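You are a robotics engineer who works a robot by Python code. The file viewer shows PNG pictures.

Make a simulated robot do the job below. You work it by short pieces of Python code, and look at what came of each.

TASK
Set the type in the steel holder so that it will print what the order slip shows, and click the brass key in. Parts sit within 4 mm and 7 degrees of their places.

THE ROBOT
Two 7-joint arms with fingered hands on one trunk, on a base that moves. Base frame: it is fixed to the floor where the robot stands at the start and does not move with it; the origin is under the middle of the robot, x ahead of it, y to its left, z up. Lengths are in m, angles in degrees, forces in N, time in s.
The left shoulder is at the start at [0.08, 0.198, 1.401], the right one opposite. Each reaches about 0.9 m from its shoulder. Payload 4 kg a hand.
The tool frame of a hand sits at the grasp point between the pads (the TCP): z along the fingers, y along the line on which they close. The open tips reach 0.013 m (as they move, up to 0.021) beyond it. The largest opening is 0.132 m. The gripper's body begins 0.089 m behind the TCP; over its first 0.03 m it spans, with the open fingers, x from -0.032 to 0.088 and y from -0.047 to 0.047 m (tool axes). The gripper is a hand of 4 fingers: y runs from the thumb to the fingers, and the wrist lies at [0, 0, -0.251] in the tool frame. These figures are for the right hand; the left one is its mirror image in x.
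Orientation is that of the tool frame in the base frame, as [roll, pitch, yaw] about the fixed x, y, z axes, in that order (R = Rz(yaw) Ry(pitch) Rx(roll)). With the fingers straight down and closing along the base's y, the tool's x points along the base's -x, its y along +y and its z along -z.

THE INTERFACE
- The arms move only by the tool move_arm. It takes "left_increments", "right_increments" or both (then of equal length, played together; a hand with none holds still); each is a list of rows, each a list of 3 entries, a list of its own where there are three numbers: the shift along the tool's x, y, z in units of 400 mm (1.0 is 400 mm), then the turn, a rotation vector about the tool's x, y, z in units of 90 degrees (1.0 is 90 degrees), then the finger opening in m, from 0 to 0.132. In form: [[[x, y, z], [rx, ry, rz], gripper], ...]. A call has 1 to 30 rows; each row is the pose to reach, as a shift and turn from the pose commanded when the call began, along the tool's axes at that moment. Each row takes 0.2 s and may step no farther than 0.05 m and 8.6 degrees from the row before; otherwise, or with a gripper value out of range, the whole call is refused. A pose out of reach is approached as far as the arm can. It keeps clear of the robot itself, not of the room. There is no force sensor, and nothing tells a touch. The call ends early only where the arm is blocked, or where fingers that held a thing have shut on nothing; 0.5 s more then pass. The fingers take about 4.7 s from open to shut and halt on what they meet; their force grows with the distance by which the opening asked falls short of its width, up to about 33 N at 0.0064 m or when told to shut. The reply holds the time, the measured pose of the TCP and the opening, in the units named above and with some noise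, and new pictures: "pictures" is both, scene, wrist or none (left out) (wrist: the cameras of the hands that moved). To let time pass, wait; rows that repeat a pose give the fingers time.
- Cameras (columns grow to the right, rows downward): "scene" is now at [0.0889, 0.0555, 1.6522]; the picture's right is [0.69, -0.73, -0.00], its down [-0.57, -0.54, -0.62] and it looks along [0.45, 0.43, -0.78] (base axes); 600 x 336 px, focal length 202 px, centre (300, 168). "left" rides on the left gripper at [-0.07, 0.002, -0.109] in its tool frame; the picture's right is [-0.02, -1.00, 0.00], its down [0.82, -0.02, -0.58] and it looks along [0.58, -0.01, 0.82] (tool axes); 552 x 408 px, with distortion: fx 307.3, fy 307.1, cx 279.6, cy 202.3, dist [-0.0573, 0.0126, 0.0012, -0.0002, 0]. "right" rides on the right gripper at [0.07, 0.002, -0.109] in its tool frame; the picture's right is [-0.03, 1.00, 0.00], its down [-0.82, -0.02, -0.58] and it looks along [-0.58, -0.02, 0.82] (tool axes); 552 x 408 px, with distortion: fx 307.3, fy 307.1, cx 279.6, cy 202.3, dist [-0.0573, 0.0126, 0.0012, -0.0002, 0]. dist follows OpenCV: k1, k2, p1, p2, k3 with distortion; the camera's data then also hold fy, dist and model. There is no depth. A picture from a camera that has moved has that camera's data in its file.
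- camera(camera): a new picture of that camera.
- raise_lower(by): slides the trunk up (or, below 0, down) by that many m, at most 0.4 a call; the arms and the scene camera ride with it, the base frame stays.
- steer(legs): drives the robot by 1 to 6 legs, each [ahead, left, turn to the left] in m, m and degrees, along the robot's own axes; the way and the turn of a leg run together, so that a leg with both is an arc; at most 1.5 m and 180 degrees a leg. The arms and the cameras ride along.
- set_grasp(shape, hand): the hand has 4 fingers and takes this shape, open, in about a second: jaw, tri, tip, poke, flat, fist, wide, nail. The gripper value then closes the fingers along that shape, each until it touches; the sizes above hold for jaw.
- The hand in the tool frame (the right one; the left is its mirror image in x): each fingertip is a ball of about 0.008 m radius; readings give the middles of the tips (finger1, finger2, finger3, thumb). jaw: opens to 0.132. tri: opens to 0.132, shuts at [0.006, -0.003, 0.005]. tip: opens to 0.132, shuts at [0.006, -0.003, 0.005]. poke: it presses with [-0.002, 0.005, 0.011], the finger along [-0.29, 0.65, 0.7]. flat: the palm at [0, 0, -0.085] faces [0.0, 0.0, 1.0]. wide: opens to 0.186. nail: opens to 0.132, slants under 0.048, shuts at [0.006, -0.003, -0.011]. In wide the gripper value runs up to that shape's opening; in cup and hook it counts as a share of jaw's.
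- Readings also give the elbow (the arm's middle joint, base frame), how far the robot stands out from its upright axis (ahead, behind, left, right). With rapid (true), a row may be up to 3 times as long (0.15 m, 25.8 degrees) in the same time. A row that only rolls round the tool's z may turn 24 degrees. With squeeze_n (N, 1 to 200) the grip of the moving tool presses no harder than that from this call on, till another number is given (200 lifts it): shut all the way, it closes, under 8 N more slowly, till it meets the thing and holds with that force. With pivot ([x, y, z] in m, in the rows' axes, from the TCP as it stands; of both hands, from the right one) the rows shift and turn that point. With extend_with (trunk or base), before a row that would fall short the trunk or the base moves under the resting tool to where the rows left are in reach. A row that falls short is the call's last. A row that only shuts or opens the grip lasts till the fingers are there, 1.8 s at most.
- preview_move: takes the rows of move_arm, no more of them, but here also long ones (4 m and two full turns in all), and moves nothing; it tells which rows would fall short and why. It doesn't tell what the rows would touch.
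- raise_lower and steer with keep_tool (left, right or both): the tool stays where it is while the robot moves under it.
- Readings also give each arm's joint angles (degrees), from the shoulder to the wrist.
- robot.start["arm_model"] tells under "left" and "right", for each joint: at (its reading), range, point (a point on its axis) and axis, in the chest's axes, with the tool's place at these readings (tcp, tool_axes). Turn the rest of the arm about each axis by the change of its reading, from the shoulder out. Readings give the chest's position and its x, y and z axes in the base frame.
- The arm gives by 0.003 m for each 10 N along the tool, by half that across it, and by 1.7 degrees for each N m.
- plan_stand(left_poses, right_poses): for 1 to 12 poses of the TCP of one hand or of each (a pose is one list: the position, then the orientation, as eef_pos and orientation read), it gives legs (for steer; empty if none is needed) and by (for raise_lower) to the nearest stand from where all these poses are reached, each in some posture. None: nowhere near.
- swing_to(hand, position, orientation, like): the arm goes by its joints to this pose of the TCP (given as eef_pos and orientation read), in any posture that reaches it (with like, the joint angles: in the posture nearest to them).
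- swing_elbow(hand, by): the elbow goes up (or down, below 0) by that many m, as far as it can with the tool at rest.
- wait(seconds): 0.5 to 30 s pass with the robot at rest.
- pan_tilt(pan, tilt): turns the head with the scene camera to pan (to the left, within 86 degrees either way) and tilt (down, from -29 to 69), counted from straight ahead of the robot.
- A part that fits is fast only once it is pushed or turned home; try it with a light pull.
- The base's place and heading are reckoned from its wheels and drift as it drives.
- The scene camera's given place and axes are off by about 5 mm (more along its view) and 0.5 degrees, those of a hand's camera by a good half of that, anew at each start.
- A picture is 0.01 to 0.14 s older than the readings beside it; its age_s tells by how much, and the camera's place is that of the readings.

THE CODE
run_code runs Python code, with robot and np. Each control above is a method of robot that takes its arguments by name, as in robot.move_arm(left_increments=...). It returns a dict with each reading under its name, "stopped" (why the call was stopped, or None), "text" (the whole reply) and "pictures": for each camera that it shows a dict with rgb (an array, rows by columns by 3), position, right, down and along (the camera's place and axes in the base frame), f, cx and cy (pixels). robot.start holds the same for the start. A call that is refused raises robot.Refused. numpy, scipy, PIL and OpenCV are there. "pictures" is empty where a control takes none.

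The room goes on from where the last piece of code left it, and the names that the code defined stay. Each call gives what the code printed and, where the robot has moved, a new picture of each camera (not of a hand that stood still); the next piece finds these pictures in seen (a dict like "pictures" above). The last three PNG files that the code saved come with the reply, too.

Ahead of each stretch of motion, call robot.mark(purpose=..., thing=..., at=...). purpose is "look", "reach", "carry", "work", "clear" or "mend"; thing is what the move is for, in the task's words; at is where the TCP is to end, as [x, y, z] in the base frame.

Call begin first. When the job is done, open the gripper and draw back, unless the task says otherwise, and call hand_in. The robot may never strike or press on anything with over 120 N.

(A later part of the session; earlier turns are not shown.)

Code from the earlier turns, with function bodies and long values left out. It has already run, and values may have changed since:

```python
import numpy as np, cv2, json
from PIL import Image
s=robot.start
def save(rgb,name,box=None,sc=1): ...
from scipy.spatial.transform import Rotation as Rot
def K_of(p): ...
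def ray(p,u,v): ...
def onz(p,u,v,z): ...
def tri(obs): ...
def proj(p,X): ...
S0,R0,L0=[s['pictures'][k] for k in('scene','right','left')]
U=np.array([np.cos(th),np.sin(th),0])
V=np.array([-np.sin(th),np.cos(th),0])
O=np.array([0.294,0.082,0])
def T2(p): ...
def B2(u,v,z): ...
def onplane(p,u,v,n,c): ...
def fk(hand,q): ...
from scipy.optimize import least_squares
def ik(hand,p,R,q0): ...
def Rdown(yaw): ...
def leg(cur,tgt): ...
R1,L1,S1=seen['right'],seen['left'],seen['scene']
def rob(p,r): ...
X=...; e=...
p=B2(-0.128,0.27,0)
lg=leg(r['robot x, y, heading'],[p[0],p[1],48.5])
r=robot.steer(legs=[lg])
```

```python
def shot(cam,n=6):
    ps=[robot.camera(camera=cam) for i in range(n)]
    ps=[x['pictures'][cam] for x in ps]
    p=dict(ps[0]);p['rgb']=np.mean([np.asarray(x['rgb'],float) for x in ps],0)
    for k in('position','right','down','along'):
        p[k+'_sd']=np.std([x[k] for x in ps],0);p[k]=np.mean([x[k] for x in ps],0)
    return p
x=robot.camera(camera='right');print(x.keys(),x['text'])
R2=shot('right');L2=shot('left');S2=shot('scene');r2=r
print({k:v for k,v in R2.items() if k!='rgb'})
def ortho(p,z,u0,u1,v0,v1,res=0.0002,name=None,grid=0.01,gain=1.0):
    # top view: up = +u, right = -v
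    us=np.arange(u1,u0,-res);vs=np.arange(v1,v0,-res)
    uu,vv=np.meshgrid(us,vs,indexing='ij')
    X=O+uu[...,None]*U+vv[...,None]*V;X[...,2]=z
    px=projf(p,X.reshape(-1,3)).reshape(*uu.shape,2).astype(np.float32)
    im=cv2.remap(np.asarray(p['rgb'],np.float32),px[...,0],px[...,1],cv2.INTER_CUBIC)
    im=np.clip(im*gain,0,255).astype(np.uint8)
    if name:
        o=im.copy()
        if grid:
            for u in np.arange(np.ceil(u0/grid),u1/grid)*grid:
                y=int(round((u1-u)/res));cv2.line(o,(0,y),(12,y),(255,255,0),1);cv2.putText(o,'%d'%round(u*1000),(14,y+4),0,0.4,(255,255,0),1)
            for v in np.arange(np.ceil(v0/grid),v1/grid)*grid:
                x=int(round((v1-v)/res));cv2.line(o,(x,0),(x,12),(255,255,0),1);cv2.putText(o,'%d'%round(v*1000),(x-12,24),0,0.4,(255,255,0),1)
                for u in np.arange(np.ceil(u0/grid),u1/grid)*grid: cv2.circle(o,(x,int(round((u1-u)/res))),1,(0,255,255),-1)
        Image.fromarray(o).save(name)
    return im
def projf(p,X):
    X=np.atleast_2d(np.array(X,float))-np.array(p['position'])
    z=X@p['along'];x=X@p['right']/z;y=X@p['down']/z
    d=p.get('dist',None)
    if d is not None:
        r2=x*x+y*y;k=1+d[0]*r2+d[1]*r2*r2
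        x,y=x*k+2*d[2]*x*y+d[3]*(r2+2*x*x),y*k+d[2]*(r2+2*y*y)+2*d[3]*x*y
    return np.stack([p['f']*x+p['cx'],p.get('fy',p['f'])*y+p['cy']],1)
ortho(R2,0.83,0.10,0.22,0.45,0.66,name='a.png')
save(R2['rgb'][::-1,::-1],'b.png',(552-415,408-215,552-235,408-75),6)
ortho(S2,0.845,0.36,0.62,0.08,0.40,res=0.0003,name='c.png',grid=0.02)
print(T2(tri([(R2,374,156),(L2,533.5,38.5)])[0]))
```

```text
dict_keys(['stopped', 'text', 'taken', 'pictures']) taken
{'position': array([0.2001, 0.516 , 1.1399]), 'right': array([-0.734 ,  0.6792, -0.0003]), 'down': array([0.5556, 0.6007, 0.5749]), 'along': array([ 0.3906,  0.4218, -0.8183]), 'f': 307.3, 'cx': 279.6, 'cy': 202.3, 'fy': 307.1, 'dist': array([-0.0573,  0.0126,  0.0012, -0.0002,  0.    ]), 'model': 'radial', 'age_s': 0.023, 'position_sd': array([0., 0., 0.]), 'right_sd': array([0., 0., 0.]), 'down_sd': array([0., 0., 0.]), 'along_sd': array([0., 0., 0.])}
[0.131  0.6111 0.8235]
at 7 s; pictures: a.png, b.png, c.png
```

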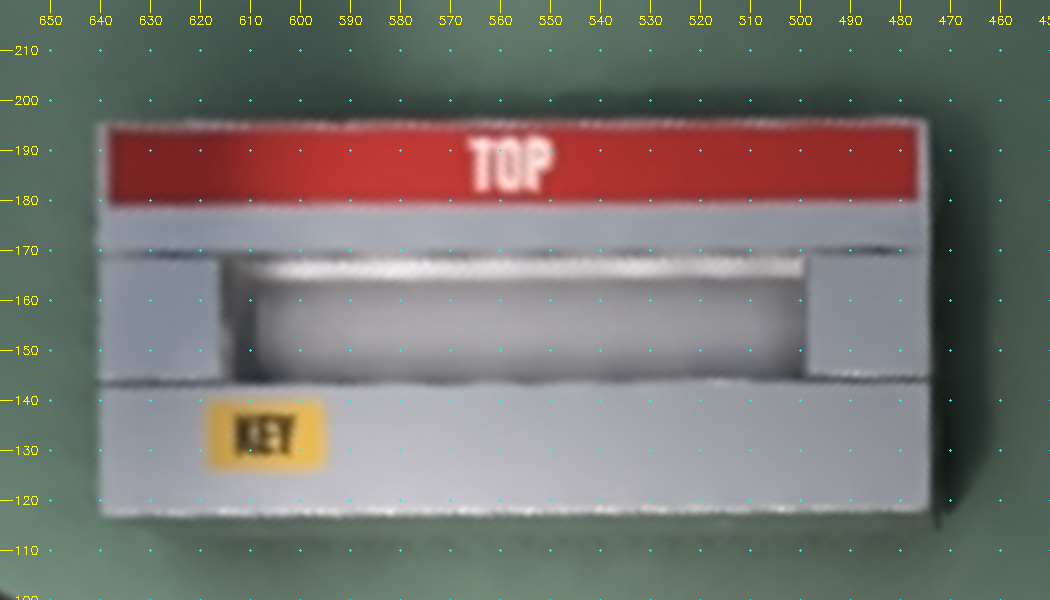

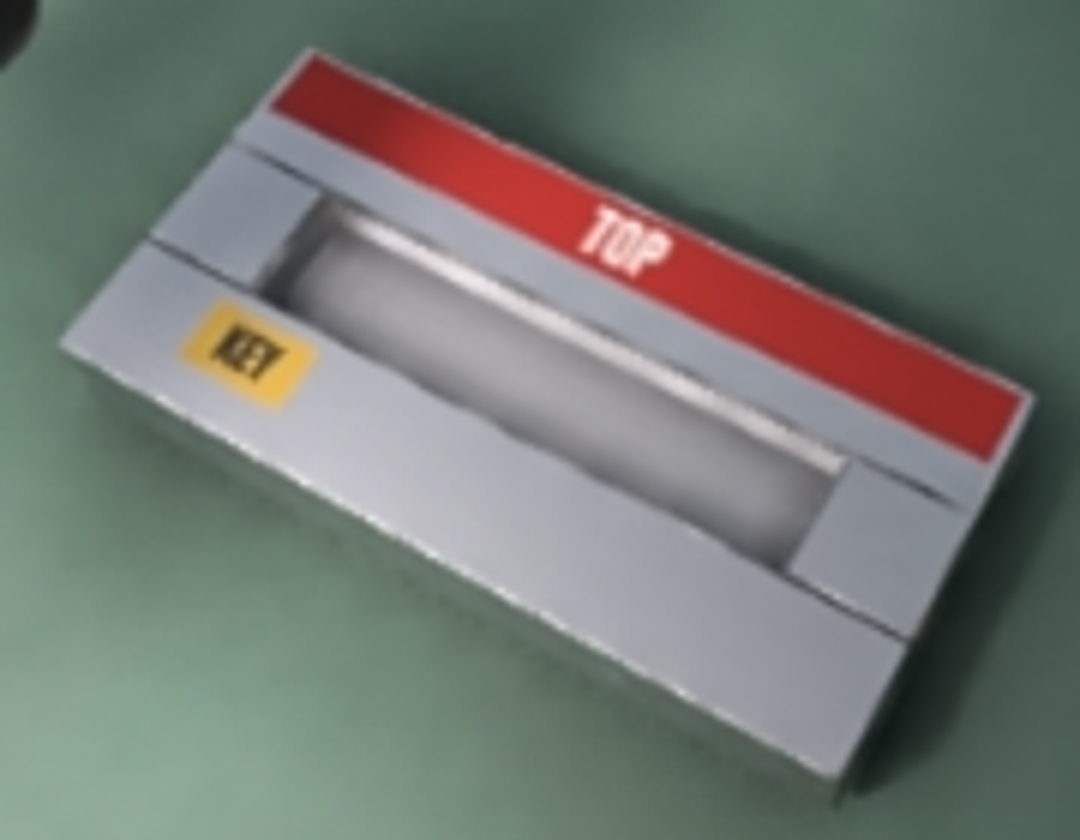

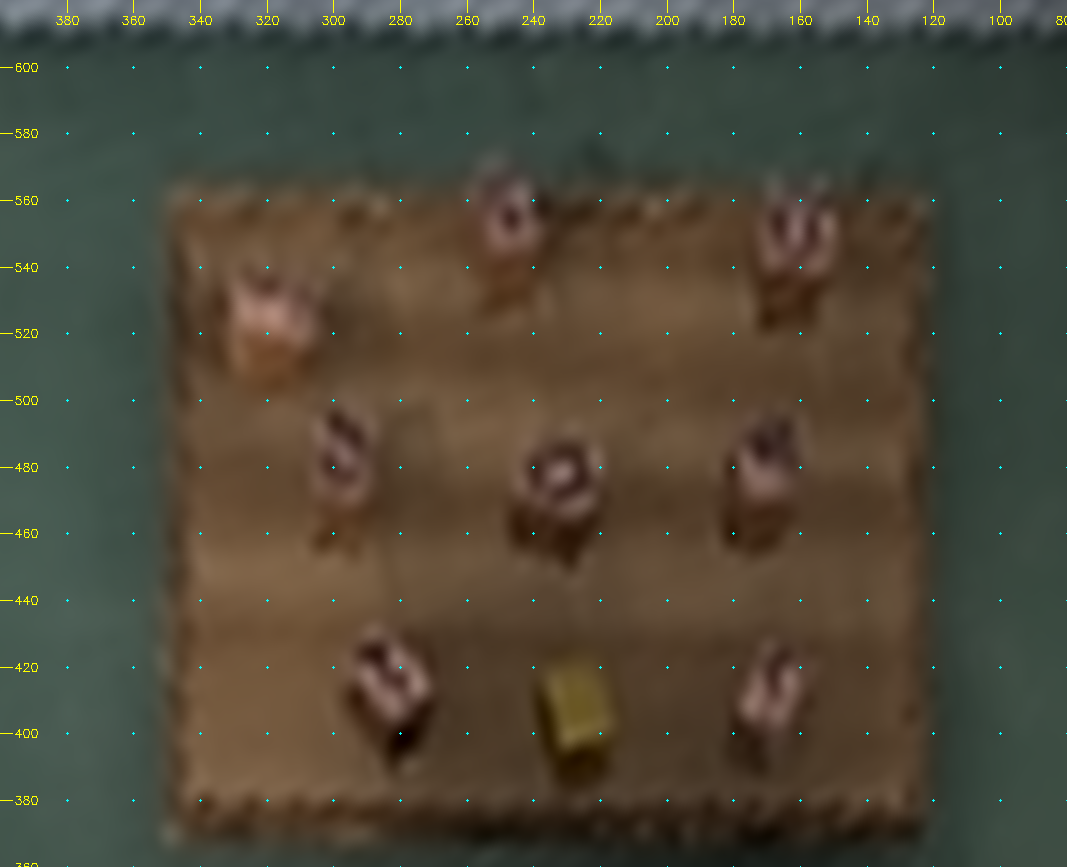

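```python
from scipy.interpolate import PchipInterpolator, CubicSpline
def Rm(r,h='right'): return Rot.from_euler('xyz',r[h+'_orientation'],degrees=True).as_matrix()
def Rpsi(psi,tilt=0): return Rdown(18.5+psi+180)@Rot.from_euler('y',tilt,degrees=True).as_matrix()
cmd={h:dict(p=np.array(r[h+'_eef_pos']),R=Rm(r,h),g=0.132) for h in('left','right')}
cmd['right']['w']=np.r_[T2(r['right_eef_pos']),30.2,0]
def rows_of(h,poses):
    c=cmd[h];out=[]
    for p,R,g in poses:
        out.append([[float(x) for x in c['R'].T@(p-c['p'])/0.4],[float(x) for x in np.degrees(Rot.from_matrix(c['R'].T@R).as_rotvec())/90],float(g)])
    return out
def path(ws,g=None,step=0.035,dang=7.5,nmin=2,h='right'):
    # ws: waypoints [u,v,z,psi,tilt] of the TCP in the table frame
    W=np.vstack([cmd[h]['w']]+[np.array(w,float) for w in ws])
    def seg(W):
        D=np.diff(W,axis=0);return np.maximum(np.maximum(np.linalg.norm(D[:,:3],axis=1)/step,np.linalg.norm(D[:,3:],axis=1)/dang),1e-6)
    t=np.r_[0,np.cumsum(seg(W))]
    D=PchipInterpolator(t,W)(np.linspace(0,t[-1],600))
    L=np.r_[0,np.cumsum(seg(D))]
    n=max(nmin,int(np.ceil(L[-1]+1.2)))
    w=np.minimum(1,np.minimum(np.arange(1,n+1),np.arange(n,0,-1))/2.2);sN=np.cumsum(w)/w.sum()*L[-1]
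    Q=np.stack([np.interp(sN,L,D[:,i]) for i in range(5)],1)
    g=cmd[h]['g'] if g is None else g
    return Q,[g]*n
LOG=[]
def play(Q,G,h='right',preview=False,**kw):
    global r
    poses=[(B2(*q[:3]),Rpsi(q[3],q[4]),g) for q,g in zip(Q,G)]
    if preview:
        x=robot.preview_move(**{h+'_increments':rows_of(h,poses[:30])});print(len(poses),x['text']);return
    for i in range(0,len(poses),30):
        ps=poses[i:i+30]
        r=robot.move_arm(**{h+'_increments':rows_of(h,ps)},**kw)
        cmd[h].update(p=ps[-1][0],R=ps[-1][1],g=ps[-1][2],w=np.array(Q[i:i+30][-1]))
        LOG.append((h,dict(cmd[h]),r))
        if r['stopped']: print('STOPPED',r['stopped'],r['text']);break
    rep(h);return r
def rep(h='right'):
    c=cmd[h]
    print('t',r['t'],'tcp',T2(r[h+'_eef_pos']),'err mm',((T2(r[h+'_eef_pos'])-T2(c['p']))*1000).round(1),'rot err',np.degrees(Rot.from_matrix(c['R'].T@Rm(r,h)).as_rotvec()).round(2),'gap',r[h+'_finger_gap'])
    print('  q',r[h+'_joint angles'],'elbow',T2(r[h+'_elbow']),'chest',r['chest position'][2],'tips',r[h+'_fingertips'])
def mark(purpose,thing,w): robot.mark(purpose=purpose,thing=thing,at=[float(x) for x in B2(*w[:3])])
W1=[0.43,0.255,0.955,10,0]
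Q,G=path([[0.29,0.43,1.03,22,0],W1],g=0.115)
play(Q,G,preview=True)
mark('reach','type L',W1)
r=robot.set_grasp(shape='tip',hand='right');rep()
play(Q,G)
R3=shot('right');r3=r
ortho(R3,0.845,0.37,0.59,0.11,0.36,res=0.00022,name='a.png',grid=0.02)
```

```text
14 every row is in reach
right fingertips at the last pose, as now bent (base frame): [[0.569, 0.516, 0.952], [0.6, 0.533, 0.952], [0.671, 0.403, 0.952], [0.639, 0.386, 0.951]]
t 8.1 tcp [0.1086 0.4732 1.0299] err mm [-1.5 -0.3  0.9] rot err [-0.  -0.1  0. ] gap 0.1319
  q [-47.1, -33.8, 81.7, 69.9, 106.3, 163.4, 63.4] elbow [0.0443 0.1935 1.1704] chest 1.3966 tips [[0.0181, 0.0745, 0.0055], [-0.0177, 0.0739, 0.0052], [-0.0184, -0.0737, 0.0054], [0.0178, -0.0736, 0.0048]]
t 12.2 tcp [0.4292 0.2543 0.9549] err mm [-0.8 -0.7 -0.1] rot err [-0.  -0.1 -0.2] gap 0.1125
  q [14.1, -13.1, 59.8, 61.6, 127.5, 138.2, 43.3] elbow [0.1368 0.1699 1.1454] chest 1.3981 tips [[0.0186, 0.0655, 0.0047], [-0.018, 0.0643, 0.005], [-0.0181, -0.0654, 0.0049], [0.0182, -0.0645, 0.0049]]
at 12 s; pictures: scene, right, a.png
```

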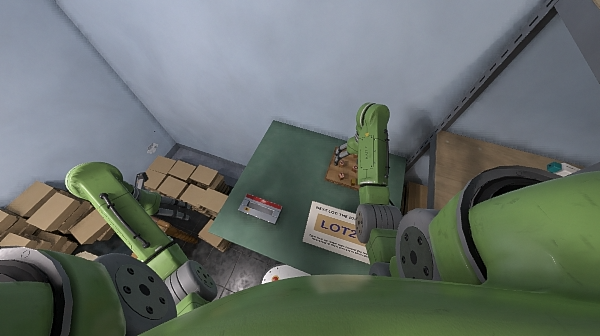

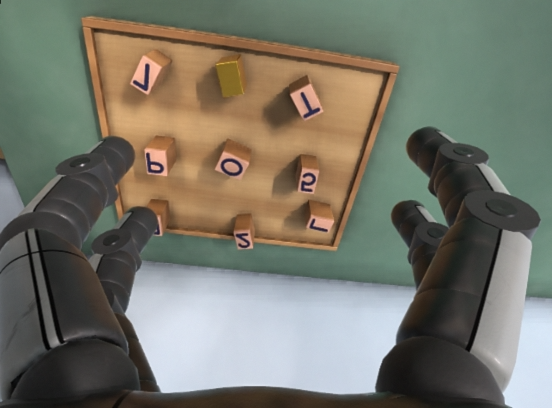

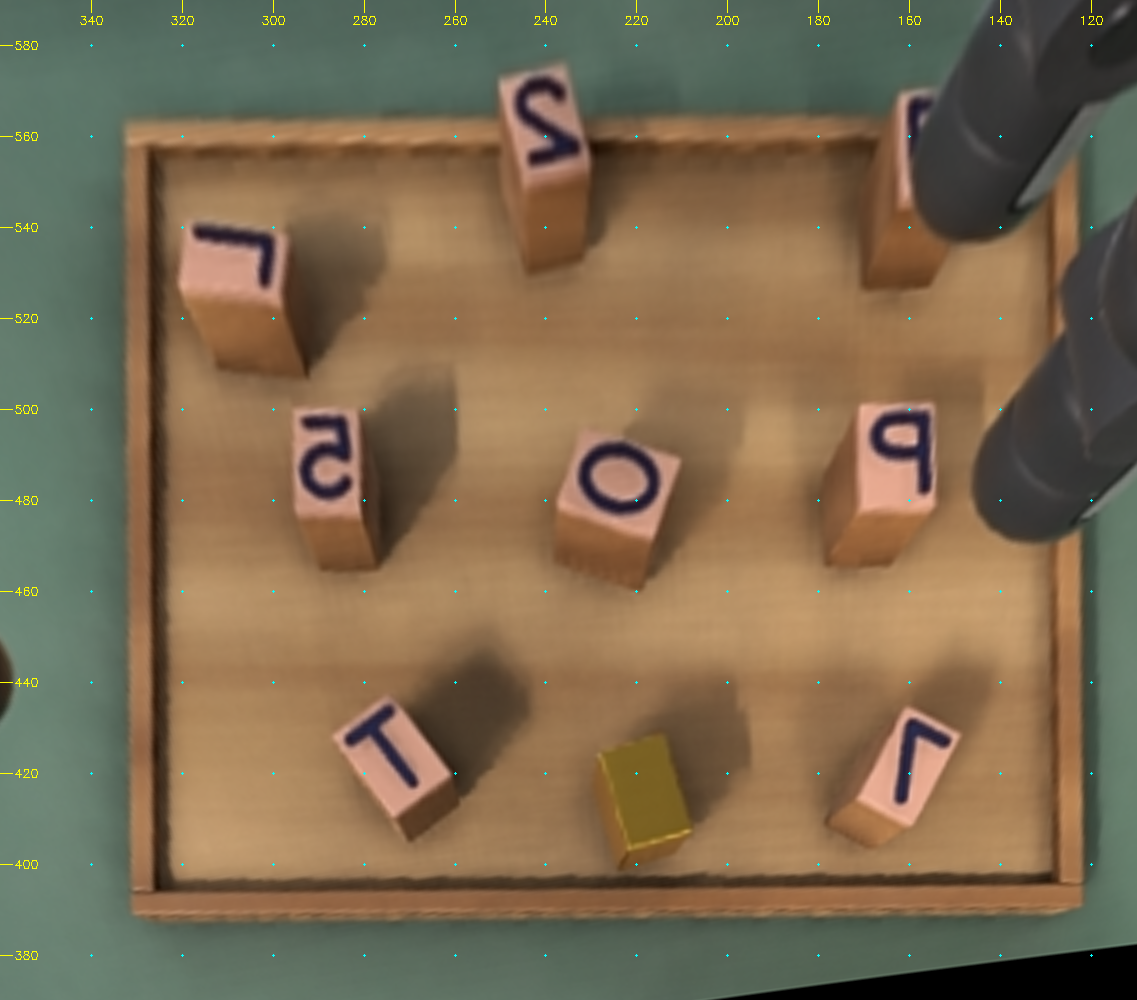

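```python
def camrel(p,P,R): return (R.T@(p['position']-P)*1000).round(2),np.degrees(Rot.from_matrix(R.T@np.stack([p['right'],p['down'],p['along']],1)).as_euler('xyz')).round(2)
print(camrel(R0,np.array(s['right_eef_pos']),Rm(s)))
print(camrel(R2,np.array(r2['right_eef_pos']),Rm(r2)))
print(camrel(R3,np.array(r3['right_eef_pos']),Rm(r3)))
print(camrel(seen['right'],np.array(r3['right_eef_pos']),Rm(r3)))
print(camrel(R3,cmd['right']['p'],cmd['right']['R']))
x=shot('right',3);print(x['position'],R3['position'],x['position_sd'])
a=robot.camera(camera='right')['pictures']['right']['rgb'].astype(float);b=robot.camera(camera='right')['pictures']['right']['rgb'].astype(float);print('noise',np.std(a-b)/1.414)
save(R3['rgb'],'a.png',(120,35,350,265),5)
save(R0['rgb'][::-1,::-1],'b.png',(5,60,55,115),16)
S3=shot('scene')
```

```text
(array([  69.39,    1.8 , -109.98]), array([-35.41,  -0.05,  91.44]))
(array([  69.63,    2.87, -110.66]), array([-35.29,   0.09,  91.48]))
(array([  70.67,    1.97, -110.42]), array([-35.34,   0.15,  91.37]))
(array([  70.67,    1.97, -110.42]), array([-35.34,   0.15,  91.37]))
(array([  71.82,    1.15, -110.2 ]), array([-35.44,   0.15,  91.17]))
[0.5572 0.427  1.0652] [0.5572 0.427  1.0652] [0. 0. 0.]
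noise 0.9191822260127184
at 12 s; pictures: a.png, b.png
```

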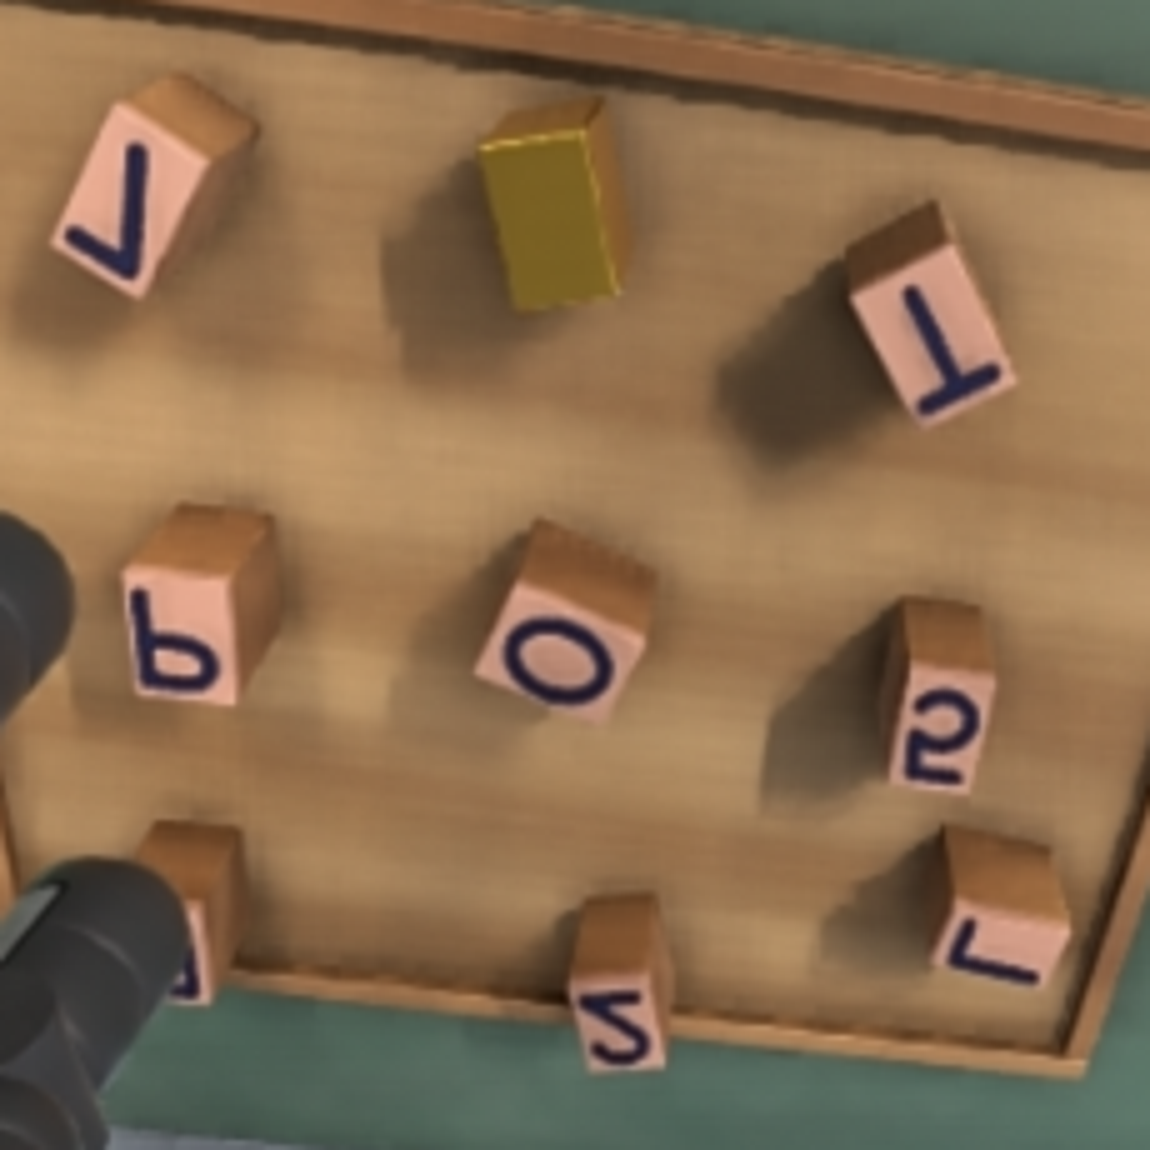

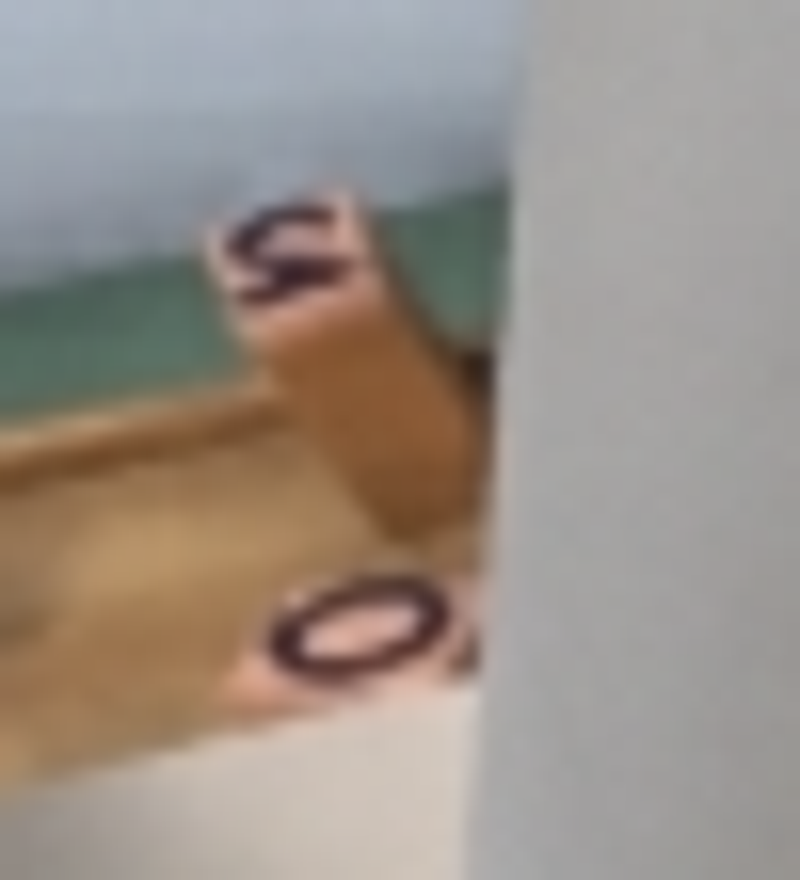

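```python
MT=np.array([0.070,0.0021,-0.1098]);MR=Rot.from_euler('xyz',[-35.35,0.06,91.43],degrees=True).as_matrix()
def Rcam(p):
    M=np.stack([p['right'],p['down'],p['along']],1);u_,_,v_=np.linalg.svd(M);return u_@v_
def toolpose(p):
    R=Rcam(p)@MR.T;return p['position']-R@MT,R
CAL=np.zeros(6)  # mm in tool axes, deg about tool axes
def cc(p,cal=None):
    cal=CAL if cal is None else cal
    P,R=toolpose(p);C=R@Rot.from_rotvec(np.radians(cal[3:6])).as_matrix()@MR
    q=dict(p);q.update(position=P+R@(MT+cal[:3]/1000),right=C[:,0],down=C[:,1],along=C[:,2]);return q
def ballpts(p,c,rad,n=72):
    d=c-p['position'];D=np.linalg.norm(d);d=d/D
    e1=np.cross(p['down'],d);e1/=np.linalg.norm(e1);e2=np.cross(d,e1)
    a=np.linspace(0,2*np.pi,n,endpoint=False)
    return projf(p,c+rad/np.sqrt(1-(rad/D)**2)*(np.outer(np.cos(a),e1)+np.outer(np.sin(a),e2)))
def overlay(p,pts,name=None,box=None,sc=4,gamma=1.0,cols=[(255,0,0),(0,255,0),(0,200,255),(255,255,0)]):
    box=box or (0,0,p['rgb'].shape[1],p['rgb'].shape[0])
    im=(255*(np.asarray(p['rgb'],np.float32)/255)**gamma)[box[1]:box[3],box[0]:box[2]]
    im=np.clip(cv2.resize(im,None,fx=sc,fy=sc,interpolation=cv2.INTER_CUBIC),0,255).astype(np.uint8)
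    for i,ps in enumerate(pts):
        for x,y in ps: cv2.circle(im,(int(round((x-box[0]+.5)*sc-.5)),int(round((y-box[1]+.5)*sc-.5))),1,cols[i%len(cols)],-1)
    if name: Image.fromarray(im).save(name)
    return im
ims=[]
for p,rr in((R2,r2),(R3,r3)):
    P,R=toolpose(p)
    pts=[ballpts(p,P+R@np.array(t),0.008) for t in rr['right_fingertips']]
    ims.append(np.hstack([overlay(p,pts,None,(50,115,175,260),4,0.6),overlay(p,pts,None,(375,115,500,260),4,0.6)]))
Image.fromarray(np.vstack(ims)).save('a.png')
```

```text
at 12 s; pictures: a.png
```

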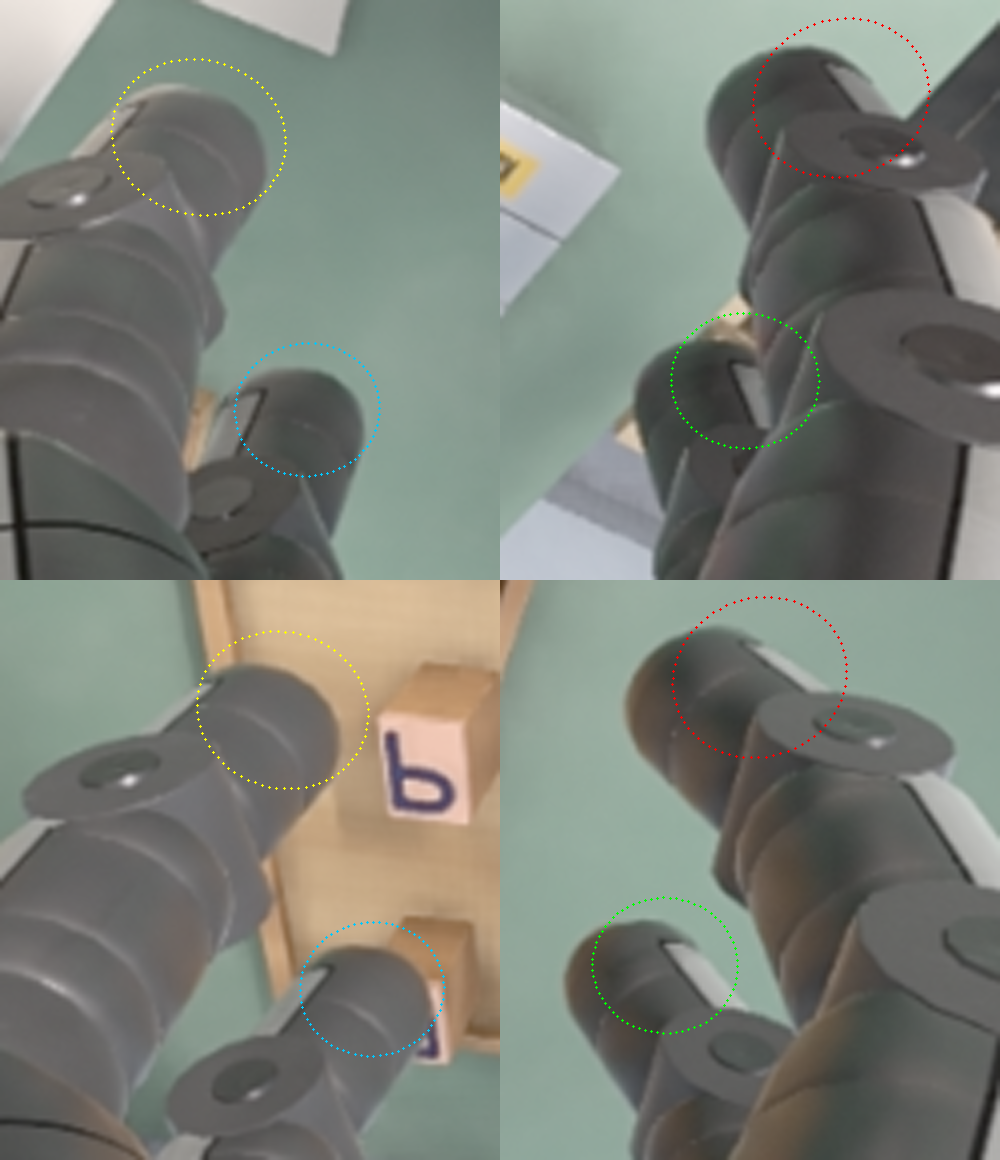

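```python
from scipy.ndimage import map_coordinates, gaussian_filter1d, spline_filter
def edges(p,pts,nrm,rng=3.0,sig=0.6,prior=True):
    if '_sp' not in p: p['_sp']=[spline_filter(np.asarray(p['rgb'],float)[...,c],3) for c in range(3)]
    t=np.arange(-rng-1.5,rng+1.501,0.1)
    X=pts[:,None,:]+t[None,:,None]*nrm[:,None,:]
    pr=np.stack([map_coordinates(p['_sp'][c],[X[...,1],X[...,0]],order=3,prefilter=False,mode='mirror') for c in range(3)],-1)
    g=np.linalg.norm(gaussian_filter1d(pr,sig/0.1,axis=1,order=1),axis=-1)*10
    loc=np.zeros_like(g,bool);loc[:,1:-1]=(g[:,1:-1]>=g[:,:-2])&(g[:,1:-1]>=g[:,2:])
    sc=g*loc*(abs(t)<=rng)*(np.exp(-0.5*(t/rng)**2) if prior else 1)
    k=sc.argmax(1);return pts+t[k][:,None]*nrm,sc.max(1)
def tipsI(g): y=g/2+0.008;return np.array([[.018,y,.005],[-.018,y,.005],[-.018,-y,.005],[.018,-y,.005]])
def tipobs(p,g,cal,rng):
    q=cc(p,cal);P,R=toolpose(p);out=[]
    for i,t in enumerate(tipsI(g)):
        b=ballpts(q,P+R@t,0.008);c=b.mean(0);n=b-c;n/=np.linalg.norm(n,axis=1)[:,None]
        d=np.array([-0.65 if t[1]>0 else 0.65,-0.76]);m=n@d>0.5
        e,w=edges(p,b[m],n[m],rng);out.append((p,t,e[w>4]))
    return out
def rays(p,px):
    xy=cv2.undistortPoints(np.array(px,float).reshape(-1,1,2),K_of(p),np.array(p.get('dist',np.zeros(5)),float))[:,0]
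    d=np.outer(xy[:,0],p['right'])+np.outer(xy[:,1],p['down'])+p['along'];return d/np.linalg.norm(d,axis=1)[:,None]
def tipres(obs,cal,rad=8):
    res=[]
    for p,t,e in obs:
        if len(e)==0: continue
        q=cc(p,cal);P,R=toolpose(p);c=P+R@t-q['position'];d=rays(q,e)
        res.append(np.linalg.norm(np.cross(d,c),axis=1)*1000-rad)
    return np.concatenate(res)
cal=np.array([3,3,0,0,0,0.,8])
for rng in (6,3,2):
    TO=tipobs(R2,0.132,cal,rng)+tipobs(R3,0.1135,cal,rng)
    f=least_squares(lambda c:np.r_[tipres(TO,c,c[6])/0.5,c[:3]/3,c[3:6]/0.3],cal,loss='soft_l1');cal=f.x
    print(cal,np.std(tipres(TO,cal,cal[6])))
CAL=cal[:6].copy()
ims=[]
for p,g in((R2,.132),(R3,.1135)):
    P,R=toolpose(p)
    pts=[ballpts(cc(p),P+R@t,0.008) for t in tipsI(g)]
    ims.append(np.hstack([overlay(p,pts,None,(50,115,175,260),4,0.6),overlay(p,pts,None,(375,115,500,260),4,0.6)]))
Image.fromarray(np.vstack(ims)).save('a.png')
ortho(cc(R3),0.845,0.37,0.59,0.11,0.36,res=0.00022,name='b.png',grid=0.01)
for uv in[(200,270),(300,280),(400,289)]:print('table back edge',T2(onz(cc(R3),*uv,0.8)))
```

```text
[ 2.9754  4.2667 -0.431   0.1627  0.2694  0.3999  8.2937] 0.34424013908223305
[ 2.9654  4.4161 -0.5093  0.2079  0.2821  0.4137  8.2603] 0.32198946950891416
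[ 2.9935  4.5636 -0.4155  0.2528  0.2674  0.4266  8.2803] 0.31245207286770316
table back edge [0.6588 0.1904 0.8   ]
table back edge [0.6582 0.3185 0.8   ]
table back edge [0.6573 0.4547 0.8   ]
at 12 s; pictures: a.png, b.png
```

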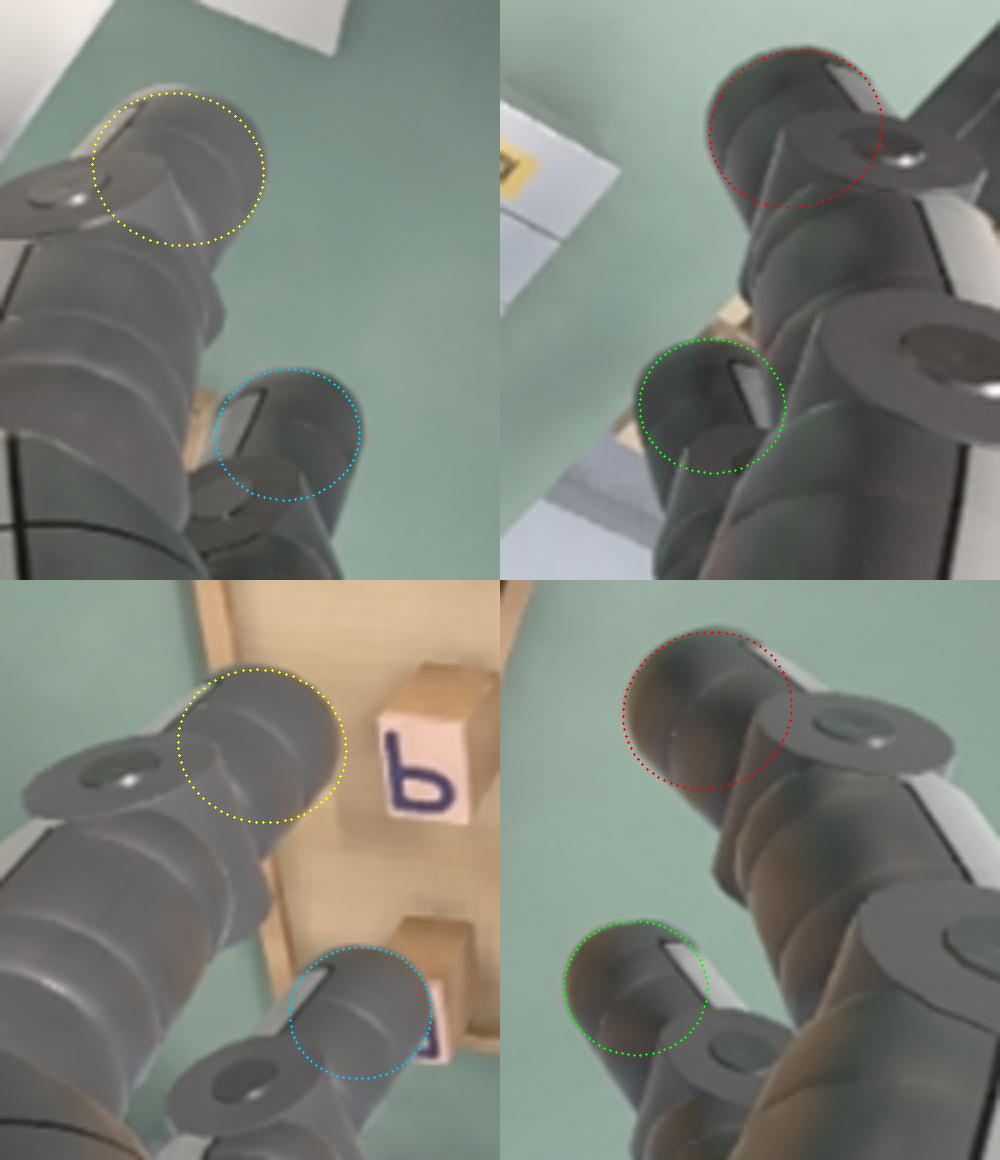

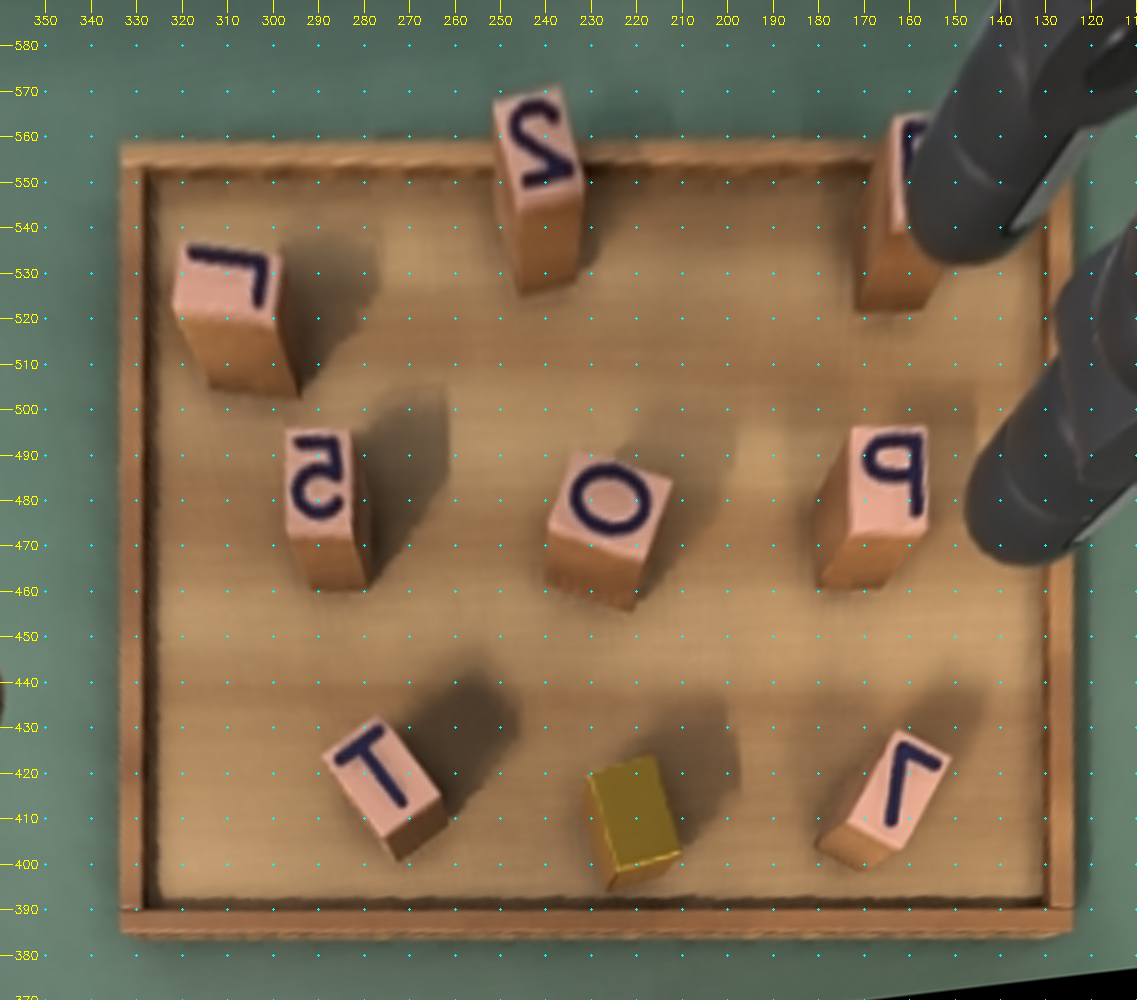

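```python
def tcp_for(u,v,z,psi,tilt=0,pt=(0.018,0,0.005)):
    # TCP waypoint which puts the tool point pt at (u,v,z)
    return np.r_[T2(B2(u,v,z)-Rpsi(psi,tilt)@np.array(pt)),psi,tilt]
W=tcp_for(0.528,0.310,0.880,82)
mark('reach','type L',tcp_for(0.528,0.310,0.839,82))
Q,G=path([W],g=0.032,dang=5.5)
play(Q,G)
R4=shot('right');r4=r
def true_err(p,h='right'):
    P,R=toolpose(p);c=cmd[h]
    print('true-cmd mm',((T2(P)-T2(c['p']))*1000).round(2),'rot',np.degrees(Rot.from_matrix(c['R'].T@R).as_rotvec()).round(2))
true_err(R4)
save(R4['rgb'],'a.png',None,2)
```

```text
t 15.8 tcp [0.5297 0.327  0.8886] err mm [-0.8 -0.8  3.6] rot err [-0.  -0.2  0. ] gap 0.0314
  q [9.7, 22.5, 33.8, 32.9, 145.7, 108.1, -6.1] elbow [0.2411 0.2151 1.1809] chest 1.3981 tips [[0.0175, 0.0247, 0.0053], [-0.0184, 0.024, 0.0055], [-0.0178, -0.0236, 0.0051], [0.0175, -0.0241, 0.0046]]
true-cmd mm [-1.23 -0.64  2.37] rot [-0.   -0.22 -0.02]
at 16 s; pictures: scene, right, a.png
```

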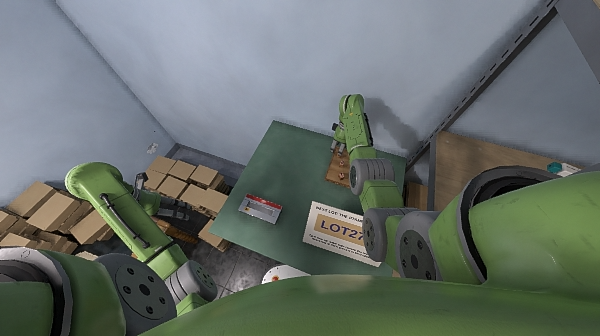

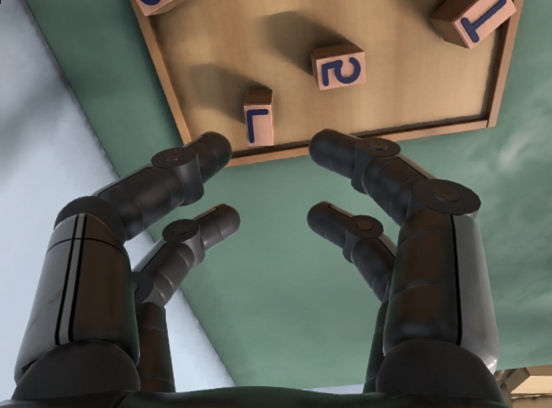

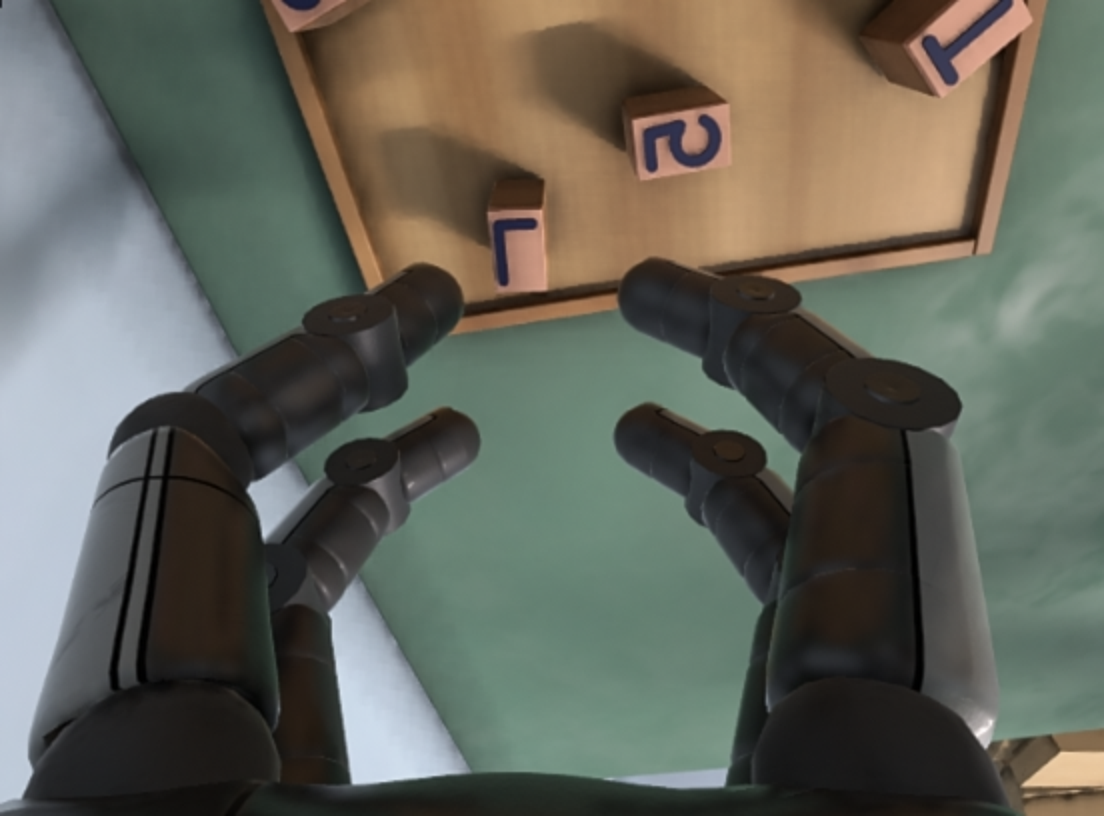

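```python
RT=np.stack([U,V,[0,0,1]],1)
def box_edges(c,R,d,cam,which='all',n=9,trim=0.15):
    # c: centre of top face (base), R: columns = long axis, width axis, up; d=(l,w,h). visible edges as index tuples
    loc=R.T@(cam-c)+[0,0,d[2]/2];hd=np.array(d)/2;out=[]
    for ax in range(3):
        b,e=[k for k in range(3) if k!=ax]
        for sb in(-1,1):
            for se in(-1,1):
                v1=sb*loc[b]>hd[b];v2=se*loc[e]>hd[e]
                if not(v1 or v2):continue
                kind='vert' if ax==2 else('top' if se==1 else 'bot')
                if which!='all' and kind not in which: continue
                if kind=='vert' and v1 and v2: continue
                A=np.zeros(3);A[b]=sb;A[e]=se;Bq=A.copy();A[ax]=-1;Bq[ax]=1
                out.append((A,Bq,kind))
    return out
def bpt(c,R,d,A): return c+(np.atleast_2d(A)*np.array(d)/2-[0,0,d[2]/2])@R.T
def line_obs(p,q,A,B,rng,n=10,trim=0.15,thr=5,t0=None,t1=None):
    t=np.linspace(trim if t0 is None else t0,1-trim if t1 is None else t1,n)[:,None];X=A+(B-A)*t
    px=projf(q,X);tg=projf(q,X+(B-A)*0.01)-px
    if np.linalg.norm(px[0]-px[-1])<4: return np.zeros((0,2))
    tg/=np.linalg.norm(tg,axis=1)[:,None];nr=np.stack([-tg[:,1],tg[:,0]],1)
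    e,w=edges(p,px,nr,rng);H_,W_=p['rgb'].shape[:2]
    ok=(w>thr)&(px[:,0]>3)&(px[:,0]<W_-4)&(px[:,1]>3)&(px[:,1]<H_-4)&((X-q['position'])@q['along']>0.02)
    if 'mask' in p: ok&=~p['mask'][np.clip(px[:,1].round().astype(int),0,H_-1),np.clip(px[:,0].round().astype(int),0,W_-1)]
    return e[ok]
def line_res(q,A,B,e):
    n=np.cross(A-q['position'],B-q['position']);n/=np.linalg.norm(n);return rays(q,e)@n*q['f']
def stand(u,v,a,zt): return B2(u/1000,v/1000,zt/1000),RT@Rot.from_euler('z',a,degrees=True).as_matrix()
print(T2(tri([(cc(R3),320.5,223.5),(cc(R4),259.5,125.5)])[0]),T2(tri([(cc(R3),307.8,180),(cc(R4),340.5,71)])[0]))
for z in(0.838,0.842):
    ortho(cc(R3),z,0.46,0.55,0.27,0.335,res=0.00012,name='t1.png');ortho(cc(R4),z,0.46,0.55,0.27,0.335,res=0.00012,name='t2.png')
    Image.fromarray(np.hstack([np.array(Image.open('t1.png')),np.array(Image.open('t2.png'))])).save('z%d.png'%(z*1000))
import os;os.remove('t1.png');os.remove('t2.png')
```

```text
[0.5344 0.3141 0.8364] [0.4888 0.2928 0.8356]
at 16 s; pictures: z838.png, z842.png
```

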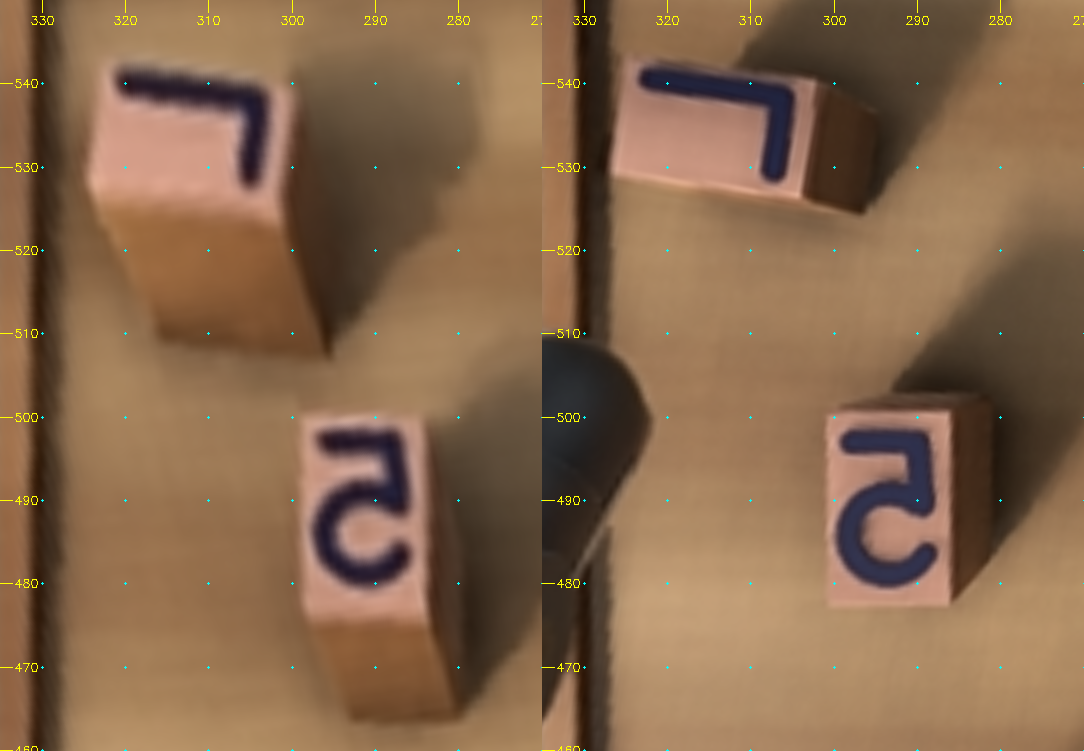

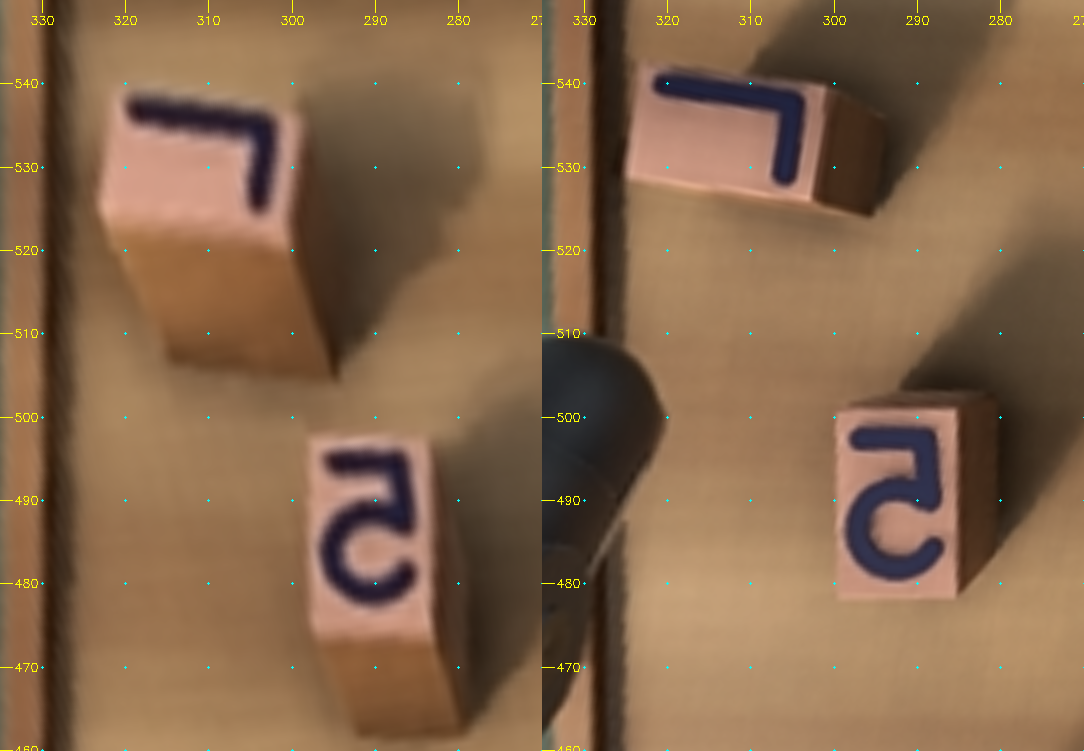

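```python
init={'L':(528,310,82,14.3),'2':(558.5,243,14,15),'5':(484,290,0,15),'O':(480,226,71,18),'P':(485,165,0,16.5),'T':(418.5,276,36,15.5),'K':(411.5,221,15,15.5),'7':(416,162.5,-28,14)}
PC={}
for k,(u,v,a,w) in init.items():
    px=projf(cc(R3),B2(u/1000,v/1000,0.845))[0];X=T2(onz(cc(R3),*px,0.837))*1000;PC[k]=np.array([X[0],X[1],a,w])
GL=np.array([837,24,29.]) # ztop,length,height
VIEWS=[(R3,'L25OPTK7'),(R4,'L5T')]
TIPV=[(R2,0.132),(R3,0.1135),(R4,0.032)]
def piece(x,gl): c,R=stand(x[0],x[1],x[2],gl[0]);return c,R,np.array([gl[1],x[3],gl[2]])/1000
def box_obs(p,q,c,R,d,rng,which='all'):
    out=[]
    for A,Bq,kind in box_edges(c,R,d,q['position'],which):
        e=line_obs(p,q,bpt(c,R,d,A)[0],bpt(c,R,d,Bq)[0],rng)
        if len(e)>2: out.append((A,Bq,e))
    return out
def box_res(q,c,R,d,ob): return np.concatenate([line_res(q,bpt(c,R,d,A)[0],bpt(c,R,d,Bq)[0],e) for A,Bq,e in ob]+[np.zeros(0)])
def box_draw(q,c,R,d): return np.vstack([projf(q,bpt(c,R,d,A+(Bq-A)*np.linspace(0,1,14)[:,None])) for A,Bq,_ in box_edges(c,R,d,q['position'])])
def fit1(p,k,rngs=(4,2.5,1.5)):
    q=cc(p);x=PC[k].copy()
    for rng in rngs:
        ob=box_obs(p,q,*piece(x,GL),rng)
        x=least_squares(lambda y:np.r_[box_res(q,*piece(y,GL),ob)/0.3,(y-PC[k])/[3,3,3,0.5]],x,loss='cauchy').x
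    return x,box_obs(p,q,*piece(x,GL),1.5)
def tipres2(TO,cal,rad,dg):
    return np.concatenate([tipres([(p,t+[0,np.sign(t[1])*d[0]/2000,d[1]/1000],e) for p,t,e in ob],cal,rad) for ob,d in zip(TO,dg)])
def bundle():
    global CAL,GL
    ks=list(PC);OB=[(p,k,fit1(p,k)[1]) for p,kk in VIEWS for k in kk]
    TO=[tipobs(p,g,CAL,2.5) for p,g in TIPV];n=len(ks)
    def f(x):
        cal=x[:6];gl=x[6:9];pc=x[10:10+4*n].reshape(n,4);dg=x[10+4*n:].reshape(-1,2);qs={id(p):cc(p,cal) for p,_ in VIEWS}
        return np.concatenate([box_res(qs[id(p)],*piece(pc[ks.index(k)],gl),ob)/0.4 for p,k,ob in OB]+[tipres2(TO,cal,x[9],dg)/0.5,cal[:3]/4,cal[3:]/0.4,dg[:,0]/1,dg[:,1]/0.4,[(x[9]-8.2)/0.3]])
    x0=np.r_[CAL,GL,8.2,np.concatenate([PC[k] for k in ks]),np.zeros(2*len(TO))]
    o=least_squares(f,x0,loss='soft_l1');x=o.x
    CAL=x[:6].copy();GL=x[6:9].copy()
    for i,k in enumerate(ks):PC[k]=x[10+4*i:14+4*i].copy()
    print('cal',CAL,'gl',GL,'rad',x[9],'dg',x[10+4*n:],'rms',np.std(o.fun))
for i in range(3):bundle()
for k in PC:print(k,PC[k].round(2))
for k in 'L5T':print(k,fit1(R3,k)[0].round(2),fit1(R4,k)[0].round(2))
overlay(R3,[box_draw(cc(R3),*piece(PC[k],GL)) for k in PC],'a.png',(120,35,350,265),5,cols=[(0,255,0)])
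overlay(R4,[box_draw(cc(R4),*piece(PC[k],GL)) for k in 'L5']+[ballpts(cc(R4),toolpose(R4)[0]+toolpose(R4)[1]@t,0.008) for t in tipsI(0.032)],'b.png',(180,30,390,250),5,cols=[(0,255,0)]);
```

```text
cal [ 3.4748  2.6708  1.3469 -0.2918 -0.3037  0.0405] gl [839.1682  23.3131  27.7131] rad 8.240944224748773 dg [-2.2185 -0.0885 -0.4582 -0.0117  0.1112  0.0817] rms 1.3955076815949627
cal [ 3.6284  2.6576  2.6331 -0.2986 -0.6801  0.0783] gl [839.4987  23.1061  26.5791] rad 8.121736594803147 dg [-2.8838 -0.1196 -1.3939  0.0261 -0.314   0.0652] rms 1.318976154584656
cal [ 4.4061  1.7315  3.9618 -0.6037 -1.3063 -0.1083] gl [840.7157  22.7888  25.4384] rad 8.00065381537765 dg [-1.7823 -0.0694 -2.0904  0.0357 -0.706   0.0017] rms 1.261886607228179
L [533.96 315.28  83.1   12.74]
2 [565.63 244.86  14.56  15.28]
5 [490.4  294.12   1.13  12.74]
O [484.78 228.54  72.7   18.33]
P [490.01 167.33  -0.67  16.14]
T [424.29 278.58  36.32  16.17]
K [416.78 221.94  15.58  13.95]
7 [421.26 164.4  -30.96  13.19]
L [534.17 314.8   82.98  12.16] [533.85 315.4   82.31  12.94]
5 [489.62 294.3    2.81  12.39] [490.58 293.91  -0.42  12.89]
T [424.4  278.52  36.1   16.16] [423.86 278.96  37.72  15.95]
at 16 s; pictures: a.png, b.png
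```

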